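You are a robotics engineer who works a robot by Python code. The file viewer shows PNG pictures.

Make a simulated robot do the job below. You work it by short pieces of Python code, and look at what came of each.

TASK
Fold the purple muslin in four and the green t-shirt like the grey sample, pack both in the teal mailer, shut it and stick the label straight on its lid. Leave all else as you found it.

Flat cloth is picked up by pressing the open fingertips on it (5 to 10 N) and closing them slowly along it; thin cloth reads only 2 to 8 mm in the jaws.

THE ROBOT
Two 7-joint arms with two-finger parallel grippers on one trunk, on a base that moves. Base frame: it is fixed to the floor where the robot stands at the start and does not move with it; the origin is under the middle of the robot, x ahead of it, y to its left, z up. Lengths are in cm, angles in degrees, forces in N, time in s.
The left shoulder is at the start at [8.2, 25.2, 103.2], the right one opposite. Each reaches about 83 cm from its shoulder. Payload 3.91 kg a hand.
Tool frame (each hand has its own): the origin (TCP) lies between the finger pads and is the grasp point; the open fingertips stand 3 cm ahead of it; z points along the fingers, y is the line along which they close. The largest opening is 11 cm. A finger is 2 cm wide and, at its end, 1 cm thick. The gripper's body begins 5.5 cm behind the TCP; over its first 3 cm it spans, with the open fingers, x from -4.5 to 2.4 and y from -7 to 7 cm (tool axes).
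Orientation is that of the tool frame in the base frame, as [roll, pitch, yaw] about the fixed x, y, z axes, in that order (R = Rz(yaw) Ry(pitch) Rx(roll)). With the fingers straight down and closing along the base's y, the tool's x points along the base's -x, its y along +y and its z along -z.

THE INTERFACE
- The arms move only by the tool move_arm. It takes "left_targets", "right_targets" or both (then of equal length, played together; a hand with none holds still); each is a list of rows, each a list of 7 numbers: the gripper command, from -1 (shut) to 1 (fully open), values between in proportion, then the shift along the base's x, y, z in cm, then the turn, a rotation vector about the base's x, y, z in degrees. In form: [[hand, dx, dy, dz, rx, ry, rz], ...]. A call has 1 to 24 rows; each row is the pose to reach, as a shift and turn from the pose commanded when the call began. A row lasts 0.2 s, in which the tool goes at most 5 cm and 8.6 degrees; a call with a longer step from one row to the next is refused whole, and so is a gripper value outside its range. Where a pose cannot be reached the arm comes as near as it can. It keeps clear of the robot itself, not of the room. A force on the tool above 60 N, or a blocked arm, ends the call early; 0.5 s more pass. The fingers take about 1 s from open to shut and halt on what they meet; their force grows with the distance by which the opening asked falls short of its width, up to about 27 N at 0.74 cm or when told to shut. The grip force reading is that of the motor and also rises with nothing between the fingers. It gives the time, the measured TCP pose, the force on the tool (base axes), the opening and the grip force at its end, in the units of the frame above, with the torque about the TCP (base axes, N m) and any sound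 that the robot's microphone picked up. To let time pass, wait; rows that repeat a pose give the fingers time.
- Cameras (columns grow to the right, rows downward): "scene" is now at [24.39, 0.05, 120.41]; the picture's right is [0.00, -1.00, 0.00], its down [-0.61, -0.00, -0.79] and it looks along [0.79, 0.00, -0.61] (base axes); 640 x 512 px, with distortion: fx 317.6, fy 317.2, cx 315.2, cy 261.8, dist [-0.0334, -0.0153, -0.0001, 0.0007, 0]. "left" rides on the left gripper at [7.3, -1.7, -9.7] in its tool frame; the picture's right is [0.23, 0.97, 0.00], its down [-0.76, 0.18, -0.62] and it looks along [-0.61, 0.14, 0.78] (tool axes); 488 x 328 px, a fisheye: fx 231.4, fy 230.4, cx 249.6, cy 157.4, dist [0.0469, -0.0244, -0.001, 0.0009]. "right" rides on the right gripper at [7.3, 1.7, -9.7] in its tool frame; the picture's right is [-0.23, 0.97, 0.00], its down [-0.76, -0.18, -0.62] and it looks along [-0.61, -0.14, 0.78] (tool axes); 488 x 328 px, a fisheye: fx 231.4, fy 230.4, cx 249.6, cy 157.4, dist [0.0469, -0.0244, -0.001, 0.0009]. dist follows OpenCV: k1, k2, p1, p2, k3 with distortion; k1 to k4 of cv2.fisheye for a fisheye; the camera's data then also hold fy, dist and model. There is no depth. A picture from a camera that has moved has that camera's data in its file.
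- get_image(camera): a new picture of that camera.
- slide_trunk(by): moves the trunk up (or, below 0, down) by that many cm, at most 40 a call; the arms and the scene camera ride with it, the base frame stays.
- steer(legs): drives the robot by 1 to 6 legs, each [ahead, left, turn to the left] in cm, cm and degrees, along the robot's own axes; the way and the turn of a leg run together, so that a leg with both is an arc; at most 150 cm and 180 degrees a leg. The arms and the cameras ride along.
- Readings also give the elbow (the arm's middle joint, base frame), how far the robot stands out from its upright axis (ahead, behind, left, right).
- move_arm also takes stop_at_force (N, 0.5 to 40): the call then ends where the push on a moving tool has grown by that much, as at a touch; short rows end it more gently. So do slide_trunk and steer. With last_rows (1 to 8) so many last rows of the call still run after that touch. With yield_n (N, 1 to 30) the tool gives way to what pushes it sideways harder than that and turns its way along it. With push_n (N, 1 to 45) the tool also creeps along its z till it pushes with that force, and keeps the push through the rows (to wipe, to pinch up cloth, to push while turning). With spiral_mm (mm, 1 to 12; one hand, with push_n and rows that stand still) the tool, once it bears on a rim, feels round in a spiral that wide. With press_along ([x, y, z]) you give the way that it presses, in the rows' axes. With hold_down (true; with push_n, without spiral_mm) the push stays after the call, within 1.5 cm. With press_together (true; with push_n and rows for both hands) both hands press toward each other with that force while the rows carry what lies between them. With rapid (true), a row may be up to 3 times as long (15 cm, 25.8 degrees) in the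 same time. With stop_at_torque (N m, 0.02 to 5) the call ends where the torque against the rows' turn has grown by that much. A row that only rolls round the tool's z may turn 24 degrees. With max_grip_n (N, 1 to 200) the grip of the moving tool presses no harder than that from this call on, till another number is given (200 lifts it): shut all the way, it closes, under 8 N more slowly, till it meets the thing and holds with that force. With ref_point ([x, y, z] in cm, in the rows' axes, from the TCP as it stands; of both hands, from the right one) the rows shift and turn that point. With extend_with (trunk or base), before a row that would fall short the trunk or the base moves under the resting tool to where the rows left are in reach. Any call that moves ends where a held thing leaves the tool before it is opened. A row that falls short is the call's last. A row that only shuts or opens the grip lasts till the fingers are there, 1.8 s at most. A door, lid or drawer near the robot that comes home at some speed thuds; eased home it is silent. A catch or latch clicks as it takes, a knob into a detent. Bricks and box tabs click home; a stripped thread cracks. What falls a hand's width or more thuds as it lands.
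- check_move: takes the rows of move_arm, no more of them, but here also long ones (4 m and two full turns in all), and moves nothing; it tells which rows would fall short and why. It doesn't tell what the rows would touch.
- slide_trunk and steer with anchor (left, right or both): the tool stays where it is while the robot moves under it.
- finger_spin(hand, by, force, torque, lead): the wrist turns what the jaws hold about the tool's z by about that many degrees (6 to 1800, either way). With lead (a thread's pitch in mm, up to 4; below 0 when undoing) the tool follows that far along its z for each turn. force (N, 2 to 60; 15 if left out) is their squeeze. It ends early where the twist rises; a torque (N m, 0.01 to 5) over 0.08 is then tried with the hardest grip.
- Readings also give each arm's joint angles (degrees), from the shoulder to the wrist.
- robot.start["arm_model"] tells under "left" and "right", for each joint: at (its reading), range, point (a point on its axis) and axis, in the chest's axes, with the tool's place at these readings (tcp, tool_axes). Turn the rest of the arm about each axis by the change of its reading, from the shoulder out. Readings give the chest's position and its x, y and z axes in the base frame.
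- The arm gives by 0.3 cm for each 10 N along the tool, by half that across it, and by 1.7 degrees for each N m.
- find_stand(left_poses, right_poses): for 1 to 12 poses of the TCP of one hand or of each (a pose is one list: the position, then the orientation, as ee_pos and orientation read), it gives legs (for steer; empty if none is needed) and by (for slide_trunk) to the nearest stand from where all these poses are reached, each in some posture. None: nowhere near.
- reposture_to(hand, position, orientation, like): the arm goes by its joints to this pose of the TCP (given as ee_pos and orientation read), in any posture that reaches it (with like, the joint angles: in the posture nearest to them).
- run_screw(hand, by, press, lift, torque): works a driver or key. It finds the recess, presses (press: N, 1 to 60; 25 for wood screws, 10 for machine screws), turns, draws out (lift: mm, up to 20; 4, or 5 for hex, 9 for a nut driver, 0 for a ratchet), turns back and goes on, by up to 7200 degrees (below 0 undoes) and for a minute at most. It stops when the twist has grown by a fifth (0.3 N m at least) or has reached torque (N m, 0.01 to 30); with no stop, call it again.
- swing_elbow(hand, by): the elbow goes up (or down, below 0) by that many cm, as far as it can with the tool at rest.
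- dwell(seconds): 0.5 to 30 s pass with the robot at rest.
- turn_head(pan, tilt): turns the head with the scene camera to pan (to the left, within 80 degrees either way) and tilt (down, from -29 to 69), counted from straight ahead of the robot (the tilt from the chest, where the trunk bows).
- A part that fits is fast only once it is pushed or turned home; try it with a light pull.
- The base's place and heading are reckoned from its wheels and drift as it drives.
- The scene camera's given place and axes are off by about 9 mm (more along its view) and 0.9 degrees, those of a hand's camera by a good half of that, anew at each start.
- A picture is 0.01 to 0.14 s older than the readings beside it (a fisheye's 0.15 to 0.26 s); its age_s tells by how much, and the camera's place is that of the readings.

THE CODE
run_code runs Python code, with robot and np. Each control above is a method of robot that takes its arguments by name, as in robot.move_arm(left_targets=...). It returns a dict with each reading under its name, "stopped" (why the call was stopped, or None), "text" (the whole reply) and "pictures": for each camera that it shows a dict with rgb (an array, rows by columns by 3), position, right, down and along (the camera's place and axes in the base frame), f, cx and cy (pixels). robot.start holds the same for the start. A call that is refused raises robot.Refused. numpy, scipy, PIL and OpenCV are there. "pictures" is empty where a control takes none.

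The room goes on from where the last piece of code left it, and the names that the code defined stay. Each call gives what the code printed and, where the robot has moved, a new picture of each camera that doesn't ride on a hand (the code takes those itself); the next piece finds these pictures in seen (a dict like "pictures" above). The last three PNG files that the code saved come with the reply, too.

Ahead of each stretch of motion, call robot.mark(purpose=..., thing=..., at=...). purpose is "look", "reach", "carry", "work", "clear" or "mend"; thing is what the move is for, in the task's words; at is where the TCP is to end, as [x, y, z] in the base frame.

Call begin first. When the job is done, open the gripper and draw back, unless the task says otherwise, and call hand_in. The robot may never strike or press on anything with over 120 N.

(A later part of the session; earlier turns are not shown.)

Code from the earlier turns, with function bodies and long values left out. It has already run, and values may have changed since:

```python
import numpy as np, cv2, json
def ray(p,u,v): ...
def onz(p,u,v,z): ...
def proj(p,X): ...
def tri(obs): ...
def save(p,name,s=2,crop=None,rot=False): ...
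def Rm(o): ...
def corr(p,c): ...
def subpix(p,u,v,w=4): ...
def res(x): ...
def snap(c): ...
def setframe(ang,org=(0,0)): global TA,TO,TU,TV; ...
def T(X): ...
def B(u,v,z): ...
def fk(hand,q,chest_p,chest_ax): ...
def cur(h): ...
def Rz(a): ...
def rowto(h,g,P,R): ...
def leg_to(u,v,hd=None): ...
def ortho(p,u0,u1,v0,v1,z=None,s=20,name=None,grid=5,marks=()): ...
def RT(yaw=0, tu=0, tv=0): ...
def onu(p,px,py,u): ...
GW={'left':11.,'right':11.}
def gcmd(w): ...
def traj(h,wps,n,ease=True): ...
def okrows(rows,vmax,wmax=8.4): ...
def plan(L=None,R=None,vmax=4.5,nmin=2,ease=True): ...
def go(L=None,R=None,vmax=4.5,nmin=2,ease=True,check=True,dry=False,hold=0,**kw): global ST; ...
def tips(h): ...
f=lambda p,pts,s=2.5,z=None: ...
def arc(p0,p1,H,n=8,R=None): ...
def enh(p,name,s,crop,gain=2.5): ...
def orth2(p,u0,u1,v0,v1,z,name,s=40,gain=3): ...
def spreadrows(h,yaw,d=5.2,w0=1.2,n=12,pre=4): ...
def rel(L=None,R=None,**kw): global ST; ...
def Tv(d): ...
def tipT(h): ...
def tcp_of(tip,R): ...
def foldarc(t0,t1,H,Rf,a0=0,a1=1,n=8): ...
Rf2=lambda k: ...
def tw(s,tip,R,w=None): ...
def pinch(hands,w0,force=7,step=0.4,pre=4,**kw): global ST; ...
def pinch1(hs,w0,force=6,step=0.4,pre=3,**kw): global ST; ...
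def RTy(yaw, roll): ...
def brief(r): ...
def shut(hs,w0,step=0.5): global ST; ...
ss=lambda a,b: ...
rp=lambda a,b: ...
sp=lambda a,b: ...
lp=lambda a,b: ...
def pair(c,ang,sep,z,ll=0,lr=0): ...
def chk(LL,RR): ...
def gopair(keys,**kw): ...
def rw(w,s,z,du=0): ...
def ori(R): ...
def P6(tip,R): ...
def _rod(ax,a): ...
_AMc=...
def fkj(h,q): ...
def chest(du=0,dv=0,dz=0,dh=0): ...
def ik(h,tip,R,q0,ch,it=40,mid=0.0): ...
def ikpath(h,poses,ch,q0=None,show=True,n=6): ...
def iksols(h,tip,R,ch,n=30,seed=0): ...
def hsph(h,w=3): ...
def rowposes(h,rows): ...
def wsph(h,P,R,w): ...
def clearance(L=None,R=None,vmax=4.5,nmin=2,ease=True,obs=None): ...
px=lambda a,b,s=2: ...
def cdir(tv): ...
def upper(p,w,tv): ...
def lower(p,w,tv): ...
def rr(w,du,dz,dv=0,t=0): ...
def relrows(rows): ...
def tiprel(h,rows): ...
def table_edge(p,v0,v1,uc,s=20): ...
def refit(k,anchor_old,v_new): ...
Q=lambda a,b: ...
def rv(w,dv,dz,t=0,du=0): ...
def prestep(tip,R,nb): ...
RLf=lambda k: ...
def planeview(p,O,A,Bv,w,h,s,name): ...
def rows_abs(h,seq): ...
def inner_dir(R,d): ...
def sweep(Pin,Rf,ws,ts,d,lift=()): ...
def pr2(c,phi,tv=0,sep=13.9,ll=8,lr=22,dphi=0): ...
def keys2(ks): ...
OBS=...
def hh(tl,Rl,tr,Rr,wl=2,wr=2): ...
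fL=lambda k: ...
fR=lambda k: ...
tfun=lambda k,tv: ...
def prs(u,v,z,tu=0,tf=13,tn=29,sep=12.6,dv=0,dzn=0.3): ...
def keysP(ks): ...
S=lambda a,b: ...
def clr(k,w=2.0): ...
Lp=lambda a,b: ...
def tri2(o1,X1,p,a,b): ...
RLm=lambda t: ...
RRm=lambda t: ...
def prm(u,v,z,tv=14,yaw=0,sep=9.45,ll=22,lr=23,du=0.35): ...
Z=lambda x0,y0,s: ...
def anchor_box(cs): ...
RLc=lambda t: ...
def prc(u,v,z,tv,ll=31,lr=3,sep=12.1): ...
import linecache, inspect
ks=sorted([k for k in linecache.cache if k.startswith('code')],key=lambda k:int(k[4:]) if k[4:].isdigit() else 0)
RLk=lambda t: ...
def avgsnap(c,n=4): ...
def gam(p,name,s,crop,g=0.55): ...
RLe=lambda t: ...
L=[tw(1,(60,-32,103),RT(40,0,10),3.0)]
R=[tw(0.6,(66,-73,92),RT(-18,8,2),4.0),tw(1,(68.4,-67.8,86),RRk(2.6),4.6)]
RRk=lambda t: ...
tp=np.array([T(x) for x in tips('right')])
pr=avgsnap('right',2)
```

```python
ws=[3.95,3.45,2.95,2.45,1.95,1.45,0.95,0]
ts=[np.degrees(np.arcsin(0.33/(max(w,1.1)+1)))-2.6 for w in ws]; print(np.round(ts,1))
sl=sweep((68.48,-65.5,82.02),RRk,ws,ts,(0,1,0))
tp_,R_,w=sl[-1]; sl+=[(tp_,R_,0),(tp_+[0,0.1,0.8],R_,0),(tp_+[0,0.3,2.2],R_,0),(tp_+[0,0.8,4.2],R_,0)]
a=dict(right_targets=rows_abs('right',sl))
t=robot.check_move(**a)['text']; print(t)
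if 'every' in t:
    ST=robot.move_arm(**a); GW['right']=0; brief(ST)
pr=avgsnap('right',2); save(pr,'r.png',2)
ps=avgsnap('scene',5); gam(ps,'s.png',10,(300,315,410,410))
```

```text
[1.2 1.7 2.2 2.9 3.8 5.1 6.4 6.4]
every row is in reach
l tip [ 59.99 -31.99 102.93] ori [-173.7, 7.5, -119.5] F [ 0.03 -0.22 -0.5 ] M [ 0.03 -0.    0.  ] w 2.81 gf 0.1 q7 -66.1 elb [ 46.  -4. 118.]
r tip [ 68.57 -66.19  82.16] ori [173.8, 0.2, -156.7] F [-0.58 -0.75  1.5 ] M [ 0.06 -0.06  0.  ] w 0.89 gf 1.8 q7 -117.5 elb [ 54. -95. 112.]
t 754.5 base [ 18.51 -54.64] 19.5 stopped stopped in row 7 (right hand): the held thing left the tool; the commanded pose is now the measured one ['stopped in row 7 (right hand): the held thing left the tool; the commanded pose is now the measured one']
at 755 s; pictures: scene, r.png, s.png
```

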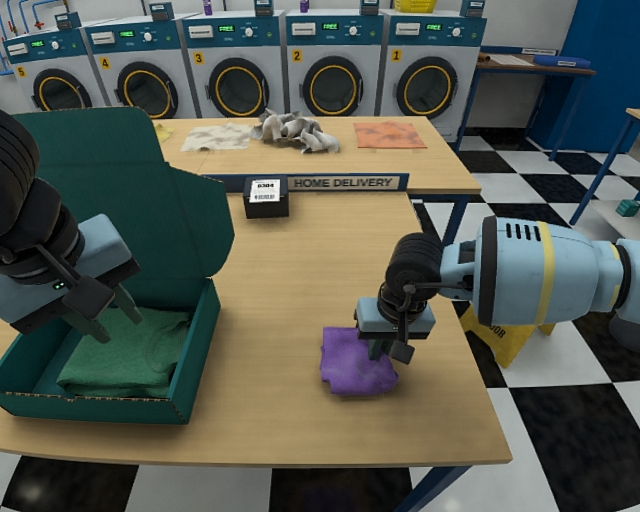

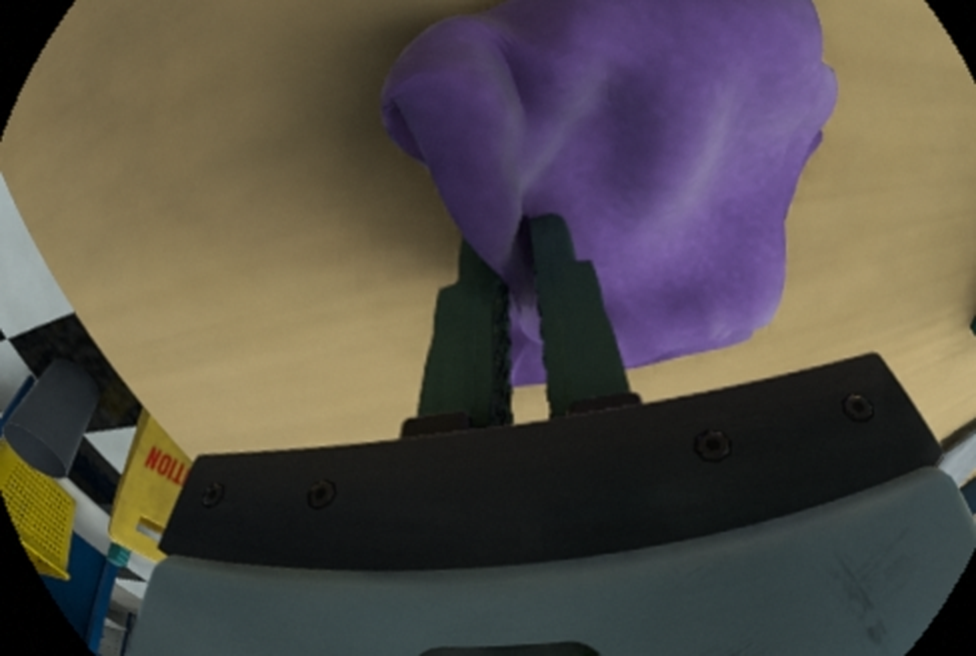

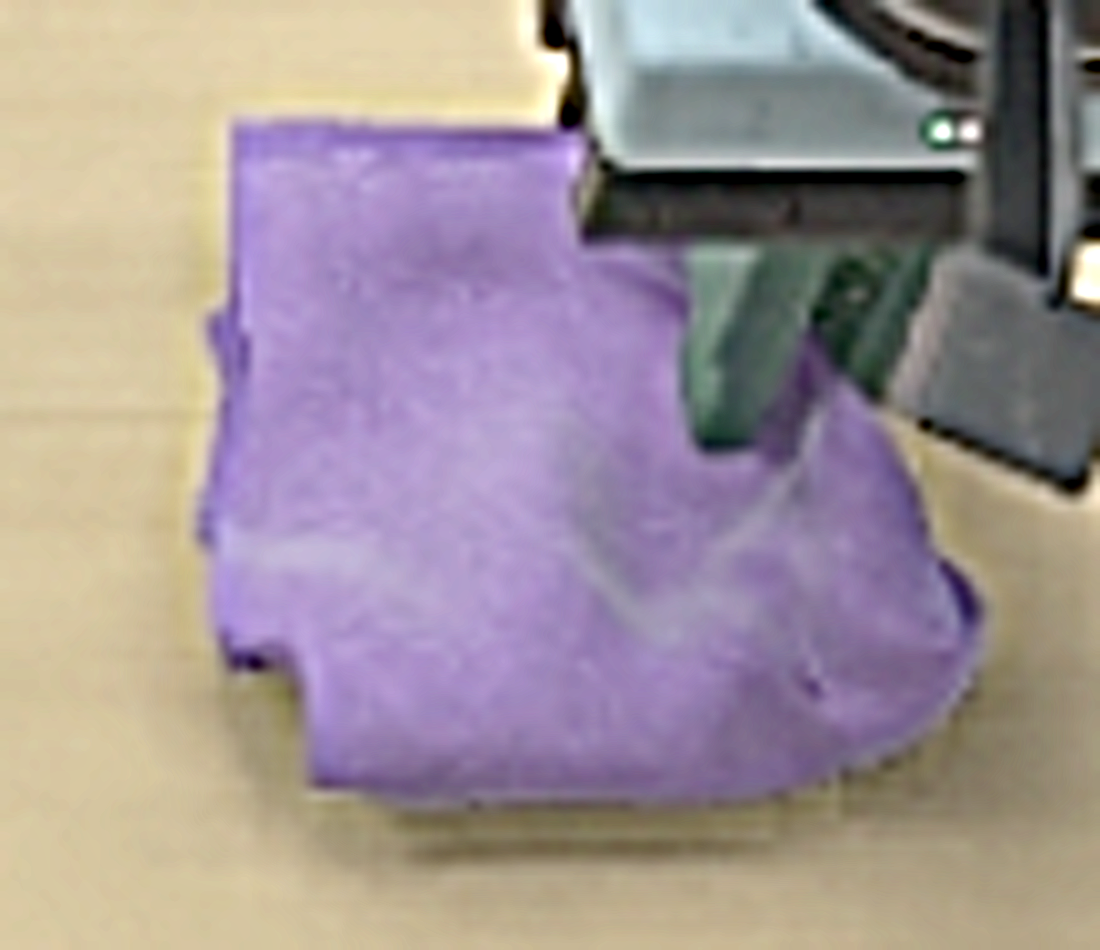

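```python
rel(R=[(0,0,0,-0.05),(0,0,0,-0.05),(0,0,0.1,0.8),(0,0,0.3,2.2),(0,0,0.8,4.2)])
pr=avgsnap('right',2); save(pr,'r.png',2)
ps=avgsnap('scene',5); gam(ps,'s.png',10,(300,315,410,410))
```

```text
l tip [ 59.99 -31.99 102.93] ori [-173.7, 7.5, -119.5] F [-0.03 -0.09 -0.5 ] M [ 0.02 -0.02 -0.01] w 2.81 gf 0.0 q7 -66.1 elb [ 46.  -4. 118.]
r tip [ 68.57 -65.34  86.29] ori [173.8, 0.2, -156.7] F [-0.43 -0.91 -0.3 ] M [ 0.14 -0.07  0.  ] w 0.3 gf 13.3 q7 -116.5 elb [ 55. -94. 114.]
t 760.8 base [ 18.51 -54.64] 19.5 stopped None []
at 761 s; pictures: scene, r.png, s.png
```

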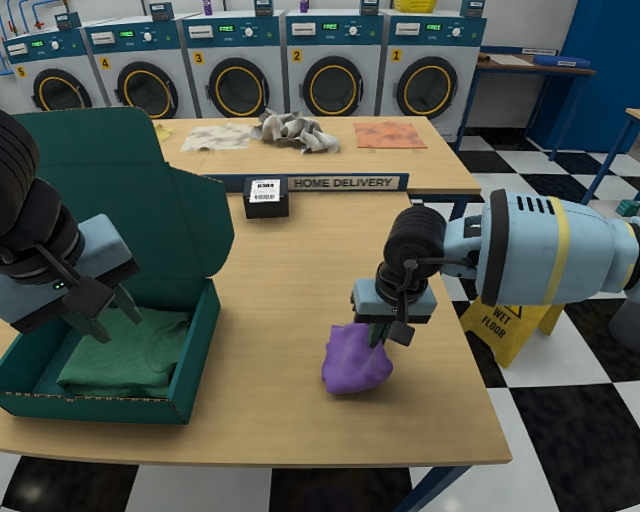

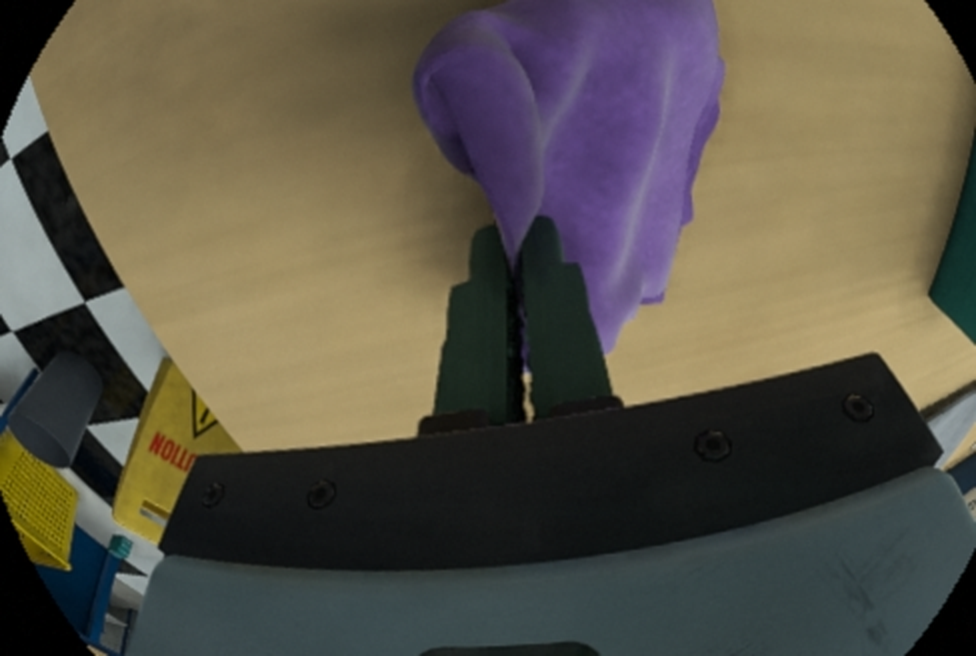

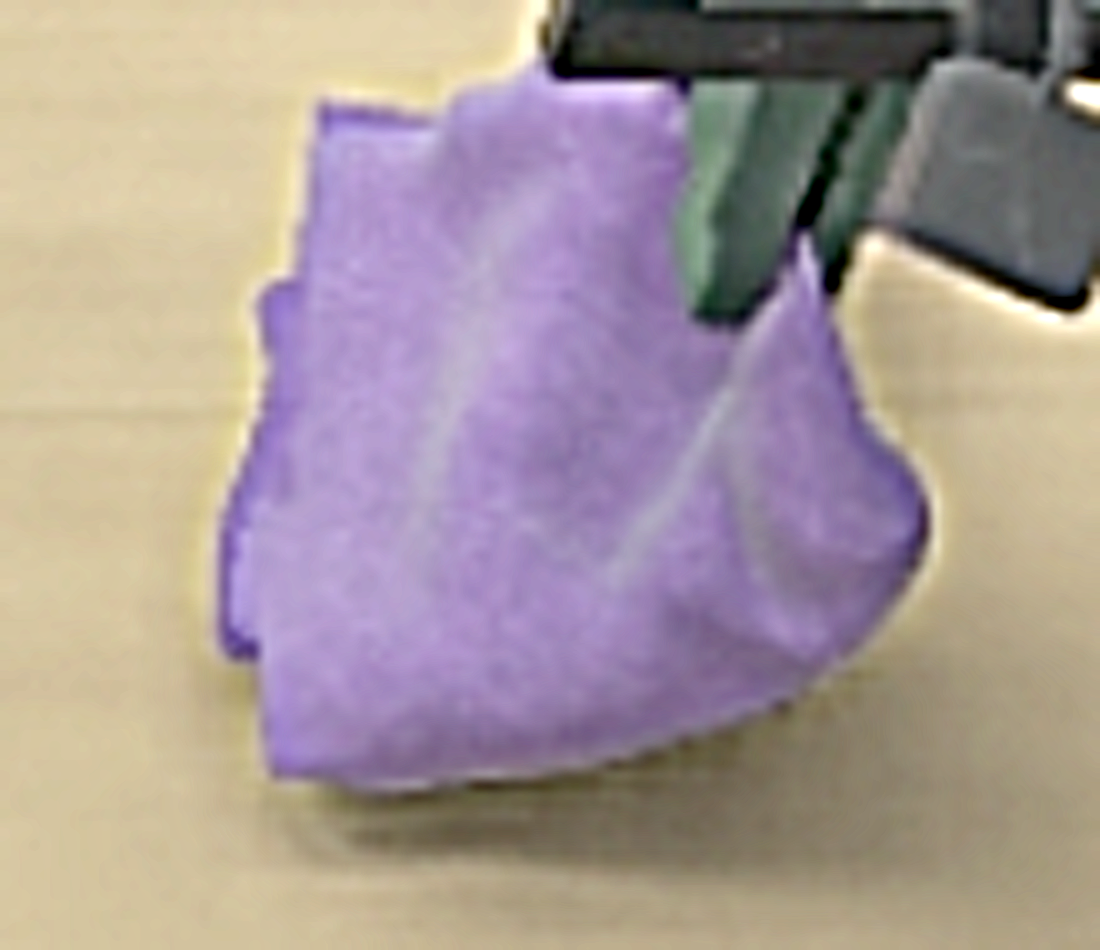

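```python
R=[tw(0.4,(68.5,-63,93.5),RT(2,2,0)),tw(1,(68.3,-51,103.5),RT(0,-3,0))]
L=[tw(1,(60,-23,104),RT(20,0,15),3.0)]
clearance(L,R,vmax=3.2)
robot.mark(purpose='carry',thing='purple muslin',at=list(map(float,B(68.3,-23.5,89.7))))
if go(L,R,vmax=3.2):
    ps=avgsnap('scene',3); gam(ps,'s.png',8,(230,230,370,340))
    print('hang bottom');print(ST['text'])
```

```text
n 12 hand-hand [25. 25. 25. 24. 23. 22. 21. 20. 18. 17. 16. 15.] {}
rows 12
l tip [ 59.99 -22.99 104.  ] ori [-175.0, 13.9, -139.8] F [ 0.22 -0.29 -0.7 ] M [ 0.04 -0.    0.  ] w 2.81 gf 0.0 q7 -101.7 elb [ 37.   1. 117.]
r tip [ 68.3  -51.05 103.49] ori [-177.2, -0.1, -160.2] F [-0.42 -0.28 -0.3 ] M [ 0.05 -0.08  0.01] w 0.3 gf 13.2 q7 -107.0 elb [ 57. -78. 124.]
t 763.8 base [ 18.51 -54.64] 19.5 stopped None []
hang bottom
time_s: 763.8
left_ee_pos: [61.5, -3.68, 106.9]
left_orientation: [-175.0, 13.9, -139.8]
left_contact_force: [0.3, -0.2, -0.7]
left_ft_torque: [0.04, 0.01, 0.0]
left_gripper_width: 2.81
left_finger_force: 0.0
left_joint angles: [119.5, 72.0, -74.0, 130.7, -88.6, 96.8, -101.7]
left_elbow: [32.7, 11.91, 116.99]
right_ee_pos: [79.39, -26.94, 106.49]
right_orientation: [-177.2, -0.1, -160.2]
right_contact_force: [-0.3, -0.4, -0.3]
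right_ft_torque: [0.07, -0.06, 0.01]
right_gripper_width: 0.3
right_finger_force: 13.2
right_joint angles: [130.7, 3.0, -93.2, 76.5, -75.2, 94.0, -107.0]
right_elbow: [77.69, -56.8, 123.99]
left joints allow a turn about the tool's z of: [70.0, -270.0]
right joints allow a turn about the tool's z of: [300.0, -60.0]
trunk travel left (down, up): [-41.4, 10.0]
robot x, y, heading: [33.72, -47.12, 19.5]
stands out: [54.0, 28.0, 63.0, 31.0]
chest position: [37.64, -45.72, 116.08]
chest axes: [[0.8517, 0.3037, -0.4271], [-0.3359, 0.9419, 0.0], [0.4023, 0.1435, 0.9042]]
head pan, tilt: [-0.1, 42.0]
at 765 s; pictures: scene, s.png
```

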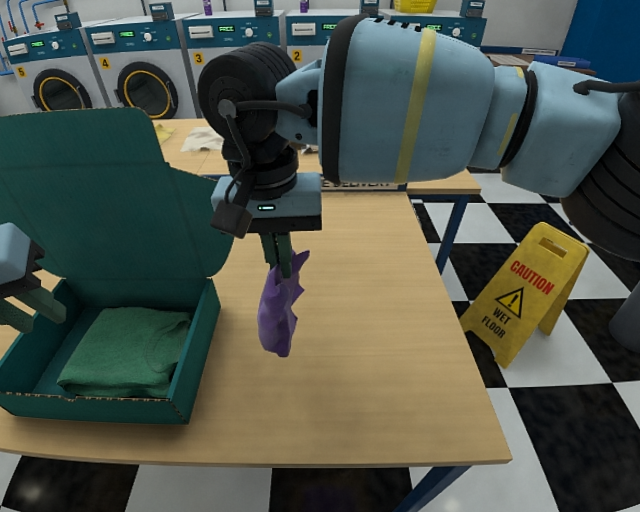

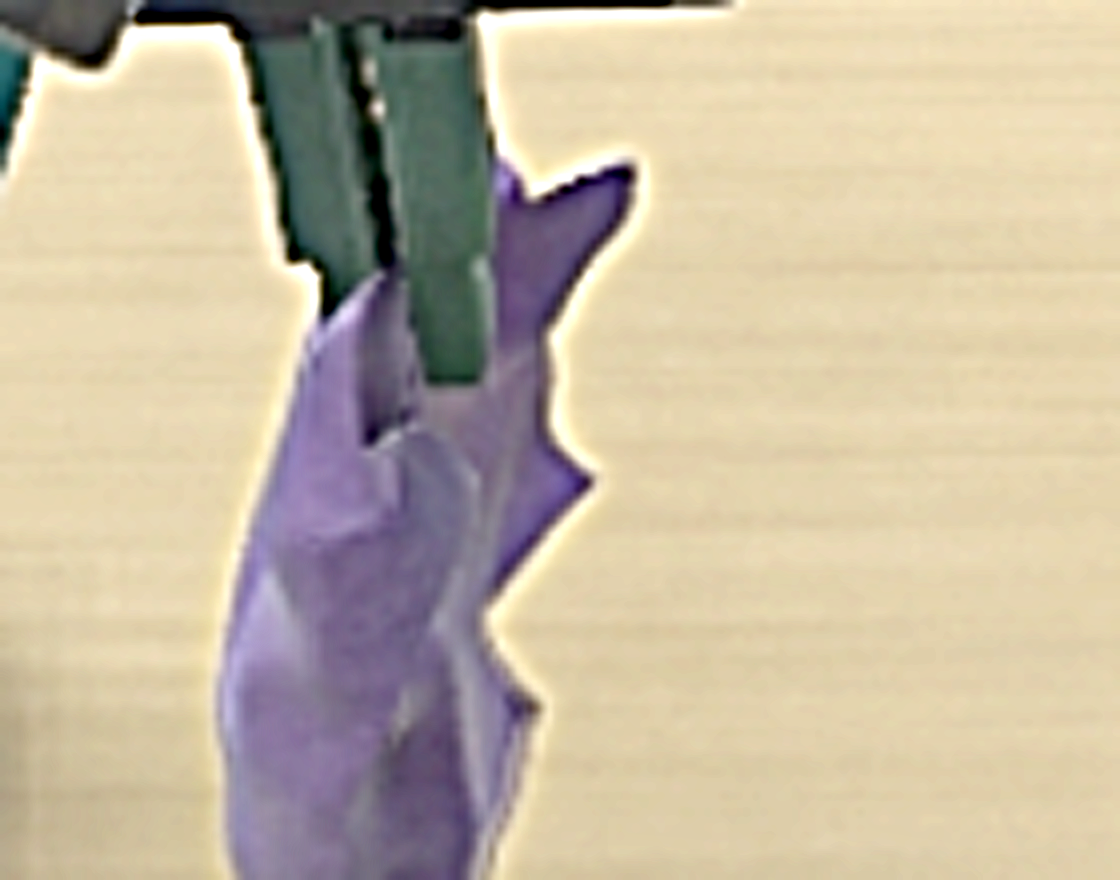

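```python
import re
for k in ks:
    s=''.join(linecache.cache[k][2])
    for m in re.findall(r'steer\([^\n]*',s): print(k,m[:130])
print([onu(ps,283,357,u).round(1) for u in(60,62,64)])
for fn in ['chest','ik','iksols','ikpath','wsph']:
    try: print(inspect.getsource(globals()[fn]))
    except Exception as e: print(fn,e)
print(OBS)
```

```text
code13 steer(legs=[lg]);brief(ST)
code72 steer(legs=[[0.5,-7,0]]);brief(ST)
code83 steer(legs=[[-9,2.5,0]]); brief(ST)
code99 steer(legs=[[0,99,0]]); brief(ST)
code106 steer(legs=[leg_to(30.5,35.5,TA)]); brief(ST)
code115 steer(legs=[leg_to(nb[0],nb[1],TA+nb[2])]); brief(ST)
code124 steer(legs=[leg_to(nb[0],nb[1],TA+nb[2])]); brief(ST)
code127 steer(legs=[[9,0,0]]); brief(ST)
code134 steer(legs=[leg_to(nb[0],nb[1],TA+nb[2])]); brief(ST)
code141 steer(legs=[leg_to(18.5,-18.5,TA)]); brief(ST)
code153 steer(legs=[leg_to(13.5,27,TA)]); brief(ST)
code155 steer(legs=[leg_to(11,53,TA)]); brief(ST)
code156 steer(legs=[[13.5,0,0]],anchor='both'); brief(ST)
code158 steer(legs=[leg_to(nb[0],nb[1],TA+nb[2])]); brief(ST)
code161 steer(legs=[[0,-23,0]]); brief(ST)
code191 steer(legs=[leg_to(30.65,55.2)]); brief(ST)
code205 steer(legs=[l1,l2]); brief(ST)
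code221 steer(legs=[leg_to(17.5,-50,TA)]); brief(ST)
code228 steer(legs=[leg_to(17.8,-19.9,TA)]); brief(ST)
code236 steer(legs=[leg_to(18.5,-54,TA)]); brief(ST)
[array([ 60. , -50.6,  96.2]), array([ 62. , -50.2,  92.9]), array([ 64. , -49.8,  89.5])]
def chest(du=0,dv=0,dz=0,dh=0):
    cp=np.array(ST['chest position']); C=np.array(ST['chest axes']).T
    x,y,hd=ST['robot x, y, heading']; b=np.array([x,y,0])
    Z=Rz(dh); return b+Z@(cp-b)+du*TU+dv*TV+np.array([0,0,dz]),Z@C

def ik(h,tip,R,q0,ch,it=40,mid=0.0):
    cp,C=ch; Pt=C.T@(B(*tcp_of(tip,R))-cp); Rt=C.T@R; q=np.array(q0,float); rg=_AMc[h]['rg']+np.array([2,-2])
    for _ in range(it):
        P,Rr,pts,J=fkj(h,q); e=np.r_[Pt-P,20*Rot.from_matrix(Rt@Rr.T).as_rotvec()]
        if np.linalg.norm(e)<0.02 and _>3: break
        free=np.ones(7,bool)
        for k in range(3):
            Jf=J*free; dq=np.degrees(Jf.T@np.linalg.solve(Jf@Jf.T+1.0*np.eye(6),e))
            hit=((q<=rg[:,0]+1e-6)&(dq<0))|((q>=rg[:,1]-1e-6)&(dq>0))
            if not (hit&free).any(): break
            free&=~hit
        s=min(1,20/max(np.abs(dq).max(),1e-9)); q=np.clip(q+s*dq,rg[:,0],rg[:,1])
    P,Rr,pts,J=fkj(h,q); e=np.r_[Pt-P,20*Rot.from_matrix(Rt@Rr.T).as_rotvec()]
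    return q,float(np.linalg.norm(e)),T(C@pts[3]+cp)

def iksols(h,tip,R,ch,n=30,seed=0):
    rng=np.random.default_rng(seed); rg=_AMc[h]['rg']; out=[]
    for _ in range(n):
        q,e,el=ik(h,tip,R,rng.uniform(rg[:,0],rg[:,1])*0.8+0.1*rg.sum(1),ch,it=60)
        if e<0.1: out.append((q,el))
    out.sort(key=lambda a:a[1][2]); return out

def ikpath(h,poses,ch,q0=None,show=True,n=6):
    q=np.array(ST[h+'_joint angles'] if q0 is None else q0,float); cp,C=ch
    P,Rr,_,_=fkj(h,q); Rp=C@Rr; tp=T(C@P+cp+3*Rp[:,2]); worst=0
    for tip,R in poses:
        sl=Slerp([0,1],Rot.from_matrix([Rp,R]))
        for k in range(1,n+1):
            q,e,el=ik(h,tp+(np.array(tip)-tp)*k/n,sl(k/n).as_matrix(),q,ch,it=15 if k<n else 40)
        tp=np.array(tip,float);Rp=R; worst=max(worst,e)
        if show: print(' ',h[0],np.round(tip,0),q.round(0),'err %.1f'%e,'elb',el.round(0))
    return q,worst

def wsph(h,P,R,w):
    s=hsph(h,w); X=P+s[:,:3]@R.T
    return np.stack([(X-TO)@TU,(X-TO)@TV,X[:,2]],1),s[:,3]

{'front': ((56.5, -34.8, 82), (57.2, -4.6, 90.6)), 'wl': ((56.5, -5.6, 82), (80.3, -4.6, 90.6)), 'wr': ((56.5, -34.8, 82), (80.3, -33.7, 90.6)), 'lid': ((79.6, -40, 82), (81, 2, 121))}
at 765 s; pictures: none, as the robot has not moved
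```

```python
def Rax(x,z):
    x=np.array(x,float); z=np.array(z,float); X=x[0]*TU+x[1]*TV+np.array([0,0,x[2]]); Z=z[0]*TU+z[1]*TV+np.array([0,0,z[2]])
    Z/=np.linalg.norm(Z); X-=Z*(X@Z); X/=np.linalg.norm(X); return np.stack([X,np.cross(Z,X),Z],1)
def flap_pose(sg,phi,al,cam,r=3.5,z=105,hv=None,hu=80):
    hv=-19.65+sg*13.3 if hv is None else hv
    p=np.radians(phi);a=np.radians(al); e=np.array([-np.sin(p),sg*np.cos(p),0]); Z=np.array([0,0,1.])
    return np.array([hu,hv,z])+r*e, Rax(cam*(e*np.cos(a)-Z*np.sin(a)),-e*np.sin(a)-Z*np.cos(a))
for su in(20,26):
  ch=chest(su-18.5,-19.65+54.64)
  for al in(35,55,75):
    for cam in(1,-1):
      res=[]
      for h,sg in(('left',1),('right',-1)):
        # approach through a vertical pose
        pre=[(np.array([66,-19.65+sg*24,108]),RT(0,0,0))]
        if cam==1: pre+=[(np.array([72,-19.65+sg*24,108]),RT(-sg*45,-sg*al/2,0))]
        else: pre+=[(np.array([72,-19.65+sg*24,108]),RT(sg*45,-sg*al/2,0))]
        q,_=ikpath(h,pre,ch,show=False); es=[]
        for phi in(0,30,60,90,115):
            q,e=ikpath(h,[flap_pose(sg,phi,al,cam)],ch,q0=q,show=False); es.append(round(e,1))
        res.append(es)
      print(su,al,cam,res)
print(_AMc['left']['rg'].T, _AMc['right']['rg'].T)
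```

```text
20 35 1 [[19.1, 5.2, 0.0, 0.0, 0.0], [13.1, 5.8, 0.0, 0.0, 0.0]]
20 35 -1 [[0.0, 0.0, 0.0, 0.0, 0.0], [0.0, 0.0, 0.0, 0.0, 0.0]]
20 55 1 [[10.5, 2.6, 0.0, 0.0, 0.0], [2.8, 2.7, 0.0, 0.0, 0.0]]
20 55 -1 [[0.0, 0.0, 0.0, 0.0, 0.0], [0.0, 0.0, 0.0, 0.0, 0.0]]
20 75 1 [[34.2, 0.0, 0.0, 0.0, 0.0], [34.3, 0.0, 0.0, 0.0, 0.0]]
20 75 -1 [[0.0, 0.0, 0.0, 0.0, 0.0], [0.0, 0.0, 0.0, 0.0, 0.0]]
26 35 1 [[17.7, 3.1, 0.0, 0.0, 0.0], [19.9, 3.1, 0.0, 0.0, 0.0]]
26 35 -1 [[0.0, 0.0, 0.0, 0.0, 0.0], [0.0, 0.0, 0.0, 0.0, 0.0]]
26 55 1 [[23.9, 3.9, 0.0, 0.0, 0.0], [25.2, 3.9, 0.0, 0.0, 0.0]]
26 55 -1 [[0.0, 0.0, 0.0, 0.0, 0.0], [0.0, 0.0, 0.0, 0.0, 0.0]]
26 75 1 [[21.9, 0.0, 0.0, 0.1, 0.0], [21.7, 0.0, 0.0, 0.1, 0.0]]
26 75 -1 [[0.0, 0.0, 0.0, 0.1, 0.0], [0.0, 0.0, 0.0, 0.1, 0.0]]
[[ -66.  -23. -147.    2. -164. -115. -172.]
 [ 170.  147.  147.  144.  164.  115.  172.]] [[ -66.  -23. -147.    2. -164. -115. -172.]
 [ 170.  147.  147.  144.  164.  115.  172.]]
at 765 s; pictures: none, as the robot has not moved
```

```python
ST=robot.steer(legs=[leg_to(21.5,-19.65,TA)]); brief(ST)
ps=avgsnap('scene',3); save(ps,'s.png',2); pr=snap('right'); save(pr,'r.png',2); pl=snap('left'); save(pl,'l.png',2)
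```

```text
l tip [ 62.74  13.17 104.  ] ori [-175.0, 13.8, -139.7] F [ 0.09 -0.35 -0.8 ] M [ 0.06 -0.01  0.01] w 2.81 gf 0.0 q7 -101.7 elb [ 40.  37. 117.]
r tip [ 71.1  -14.86 103.44] ori [-177.2, -0.1, -160.1] F [-0.19  0.07  0.  ] M [ 0.01 -0.04  0.02] w 0.3 gf 13.0 q7 -106.9 elb [ 60. -42. 124.]
t 768.8 base [ 21.53 -18.29] 19.8 stopped None []
at 769 s; pictures: scene, s.png, r.png, l.png
```

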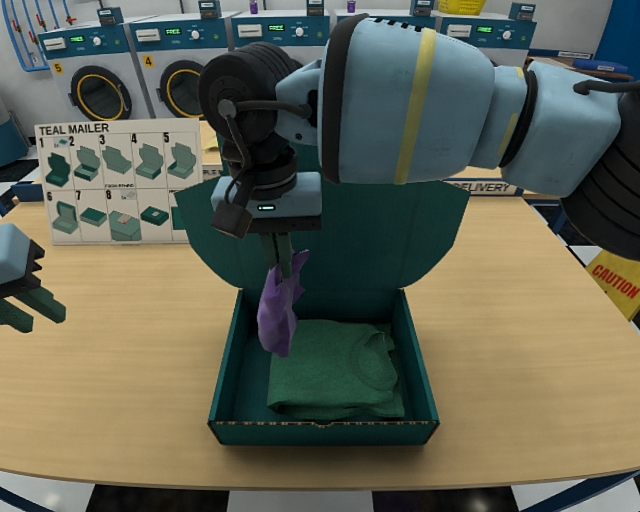

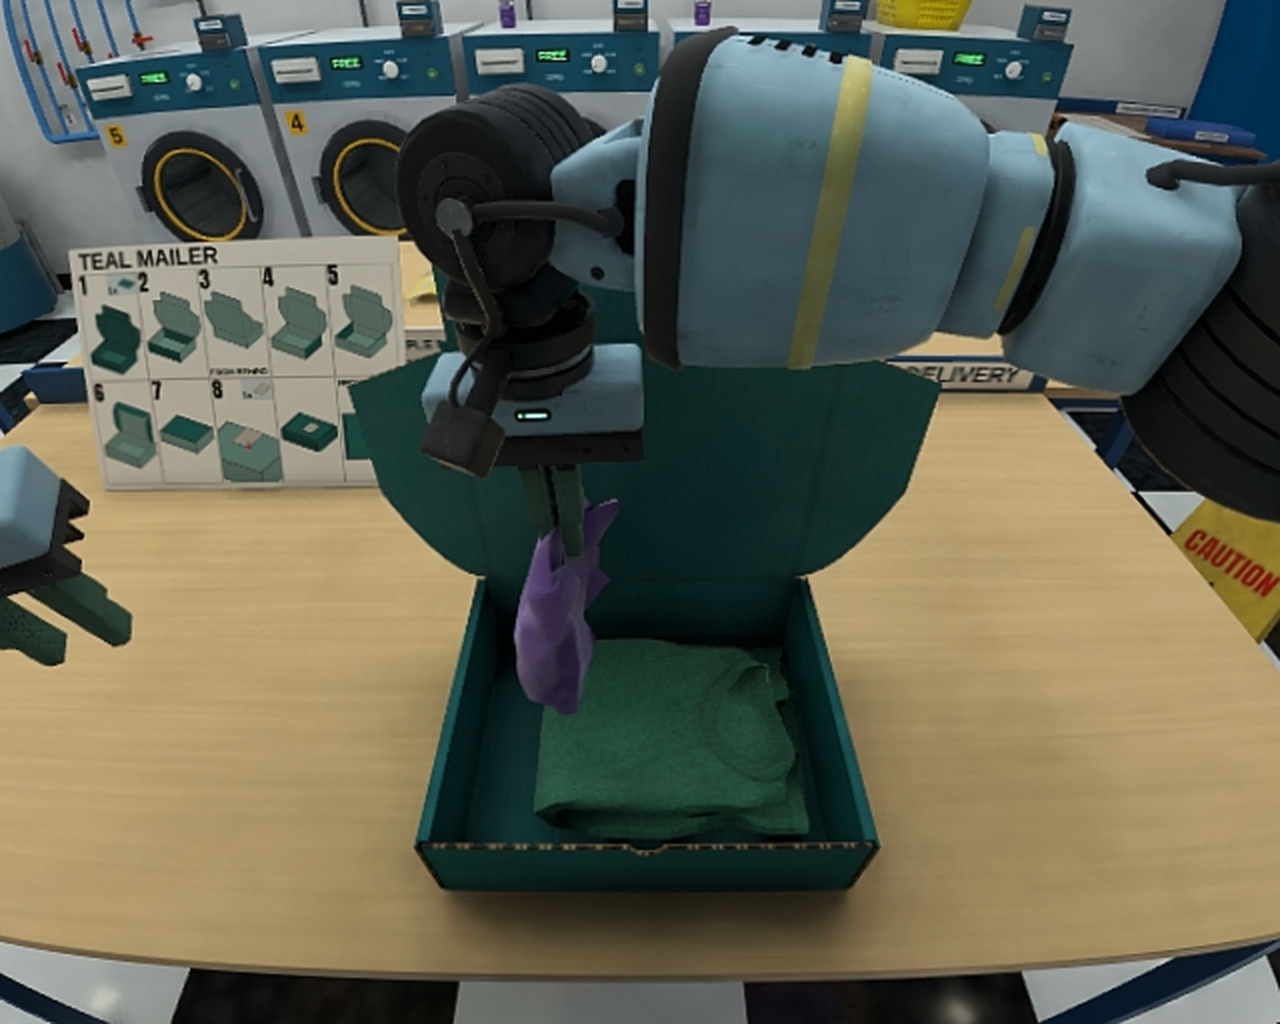

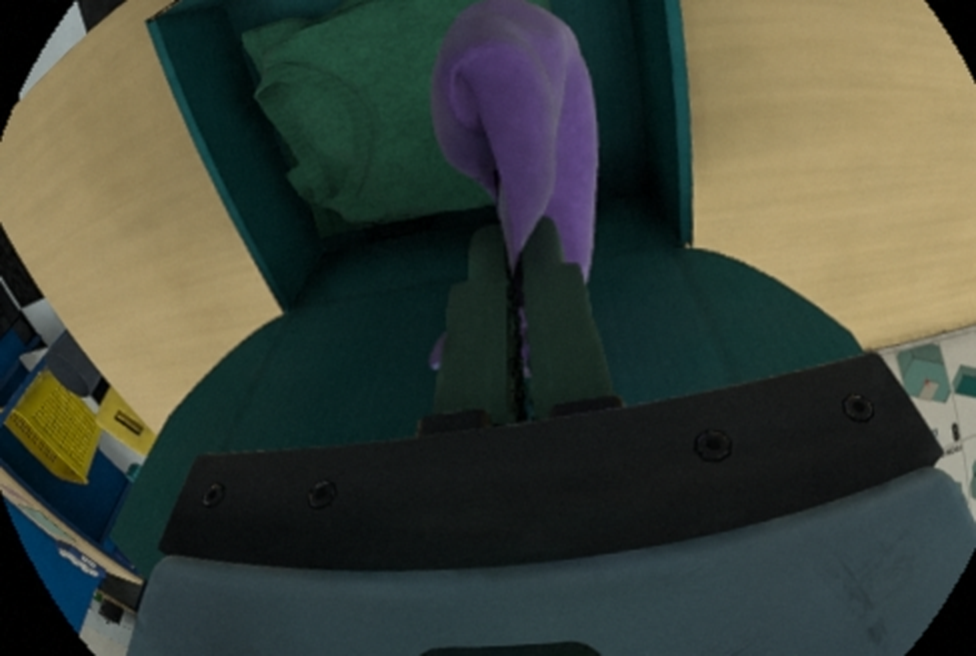

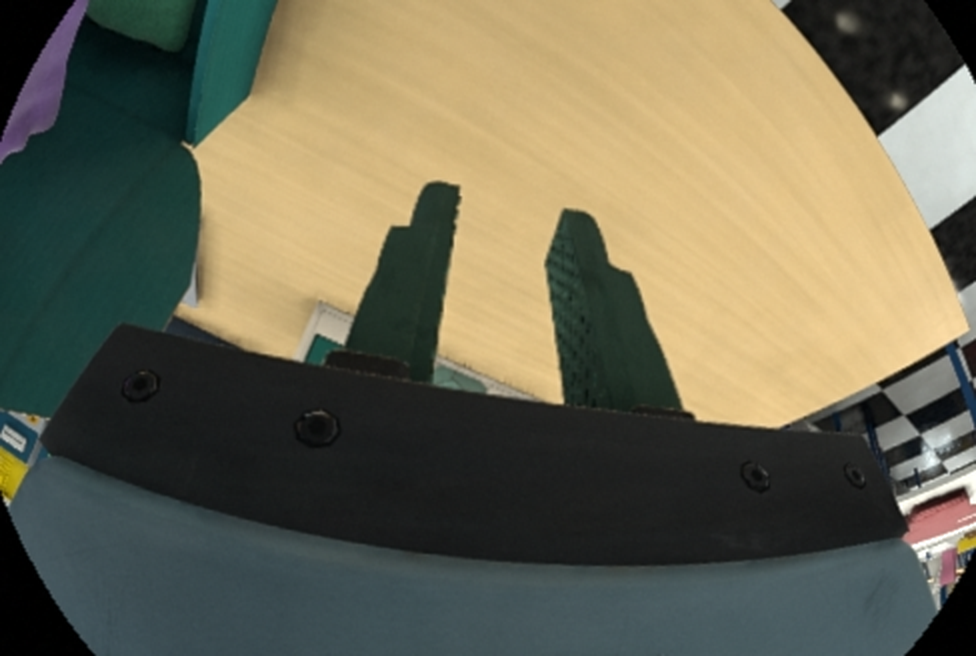

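```python
cp=[(416,845),(880,845),(477,577),(807,578)]
cs=f(ps,cp,2,z=90.6); print(np.round(cs,1)); anchor_box(cs); print(np.round(f(ps,cp,2,z=90.6),1),TA)
brief(ST)
print('R',np.round(f(pr,[(692,246),(284,316),(148,20)],2,z=90.6),1),'L',np.round(f(pl,[(193,147)],2,z=90.6),1))
print('shirt',np.round(f(ps,[(535,810),(808,830),(600,640),(780,650),(540,720),(790,740)],2,z=85.2),1))
R=[tw(0.2,(68.8,-11.7,100.3),RT(0,6,0)),tw(0.36,(68.3,-12.8,96.6),RT(0,12,0)),tw(0.6,(68.3,-17.3,92.8),RT(0,14,0)),tw(0.82,(68.3,-21.3,89.3),RT(0,13,0)),tw(1,(68.3,-24.0,86.9),RT(0,10,0))]
clearance(None,R,vmax=2.2); go(None,R,vmax=2.2,dry=True)
```

```text
[[ 56.7  -4.9  90.6]
 [ 56.7 -34.5  90.6]
 [ 80.1  -4.6  90.6]
 [ 79.9 -34.3  90.6]]
shift [-0.14  0.08] rot -0.12037080743713235 0.5330907140160039
[[ 56.9  -4.9  90.6]
 [ 56.9 -34.5  90.6]
 [ 80.2  -4.7  90.6]
 [ 80.  -34.4  90.6]] 19.65636167916496
l tip [ 62.94  13.11 104.  ] ori [-175.0, 13.8, -139.7] F [ 0.09 -0.35 -0.8 ] M [ 0.06 -0.01  0.01] w 2.81 gf 0.0 q7 -101.7 elb [ 40.  37. 117.]
r tip [ 71.24 -14.94 103.44] ori [-177.2, -0.1, -160.1] F [-0.19  0.07  0.  ] M [ 0.01 -0.04  0.02] w 0.3 gf 13.0 q7 -106.9 elb [ 60. -43. 124.]
t 768.8 base [ 21.67 -18.28] 19.8 stopped None []
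R [[ 80.3  -5.7  90.6]
 [ 80.6 -35.3  90.6]
 [ 57.2 -34.9  90.6]] L [[80.2 -4.7 90.6]]
shirt [[ 61.5 -11.5  85.2]
 [ 60.  -31.6  85.2]
 [ 77.3 -15.7  85.2]
 [ 76.1 -32.2  85.2]
 [ 69.  -11.   85.2]
 [ 67.2 -31.5  85.2]]
n 18 hand-hand [15. 14. 13. 13. 13. 14. 15. 17. 19. 21. 23. 24. 26. 27. 27. 28. 28. 29.] {('wr', 'r'): (4.1, 17), ('lid', 'r'): (4.1, 0)}
CHECK n= 18 every row is in reach
at 769 s; pictures: scene
```

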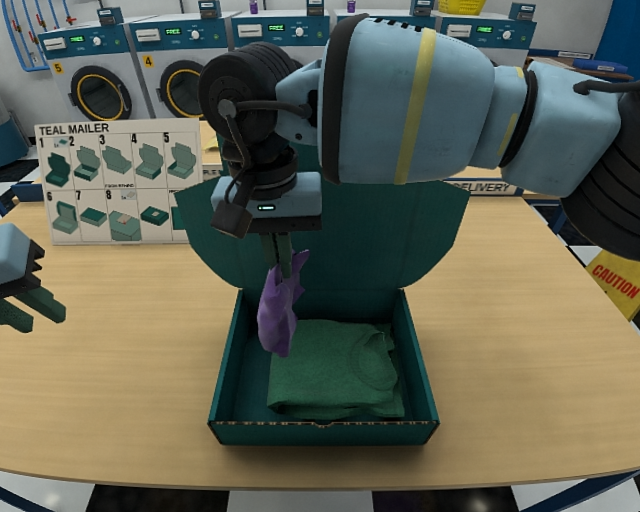

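```python
R=[tw(0.2,(69.0,-12.8,100.3),RT(0,6,0)),tw(0.36,(68.4,-13.9,96.8),RT(0,12,0)),tw(0.6,(68.3,-18.4,93.0),RT(0,14,0)),tw(0.82,(68.3,-22.4,89.4),RT(0,13,0)),tw(1,(68.3,-25.0,86.9),RT(0,10,0))]
robot.mark(purpose='carry',thing='purple muslin',at=list(map(float,B(68.3,-25.5,89.9))))
go(None,R,vmax=2.2)
ps=avgsnap('scene',4); gam(ps,'s.png',6,(230,290,430,440),g=0.6); pr=avgsnap('right',2); gam(pr,'r.png',2,(0,0,488,328),g=0.7)
```

```text
rows 18
l tip [ 62.89  13.04 104.01] ori [-175.0, 13.9, -139.7] F [-0.07 -0.19 -0.5 ] M [ 0.03 -0.02  0.01] w 2.81 gf 0.0 q7 -101.7 elb [ 40.  37. 117.]
r tip [ 68.25 -25.07  86.93] ori [169.9, 0.0, -160.4] F [-0.38 -0.18  0.2 ] M [ 0.03 -0.05  0.01] w 0.3 gf 13.3 q7 -104.8 elb [ 58. -58. 114.]
t 773.4 base [ 21.66 -18.3 ] 19.8 stopped None []
at 773 s; pictures: scene, s.png, r.png
```

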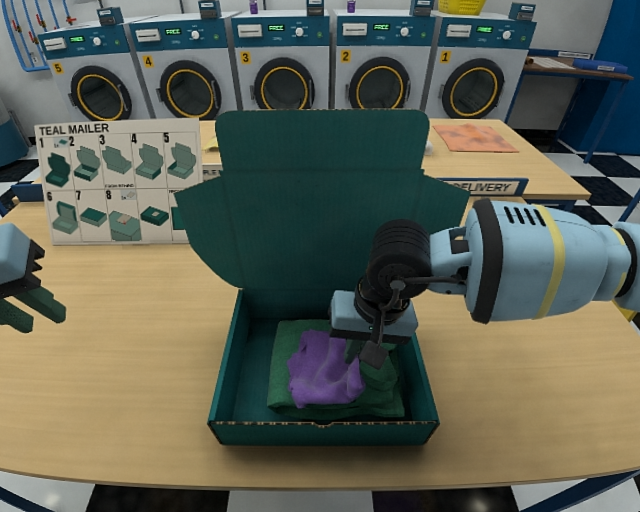

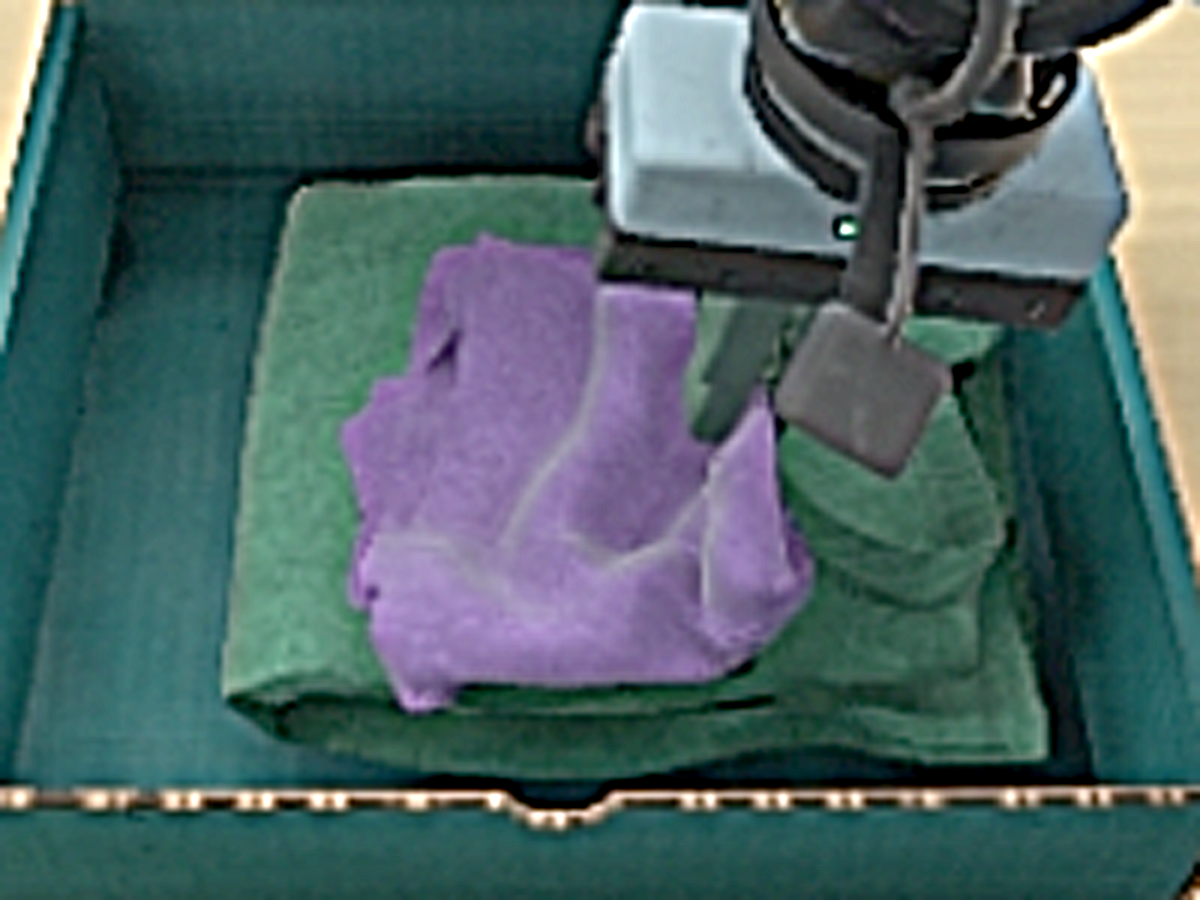

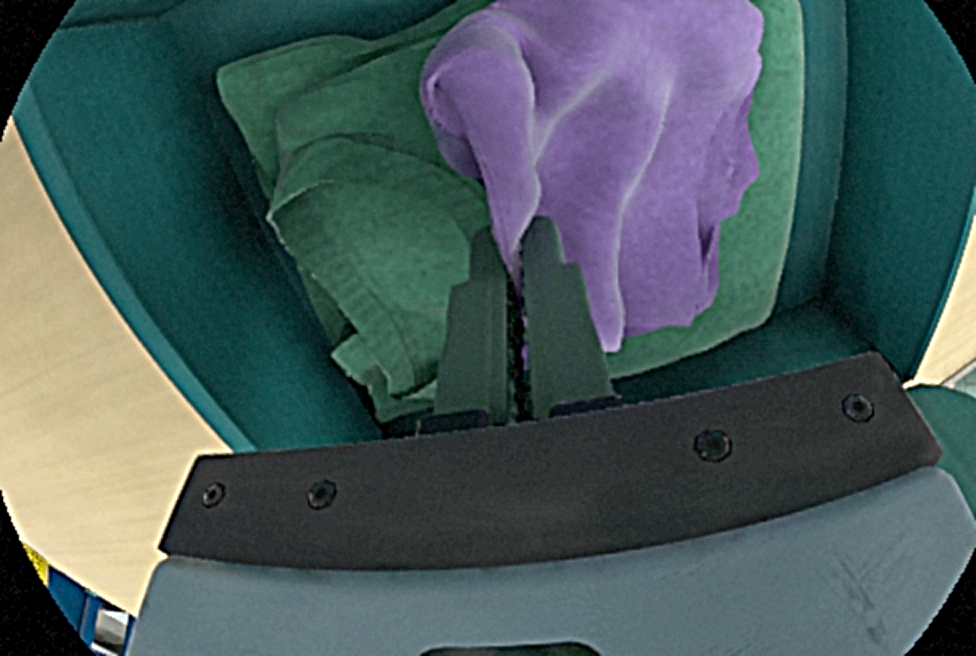

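```python
pr=avgsnap('right',8); gam(pr,'r.png',7,(270,0,420,190),g=0.7)
orth2(pr,58,79,-31,-10,85.6,'o.png',s=42,gain=2.5)
ps=avgsnap('scene',10); gam(ps,'s.png',12,(275,320,375,415),g=0.6)
```

```text
at 773 s; pictures: r.png, o.png, s.png
```

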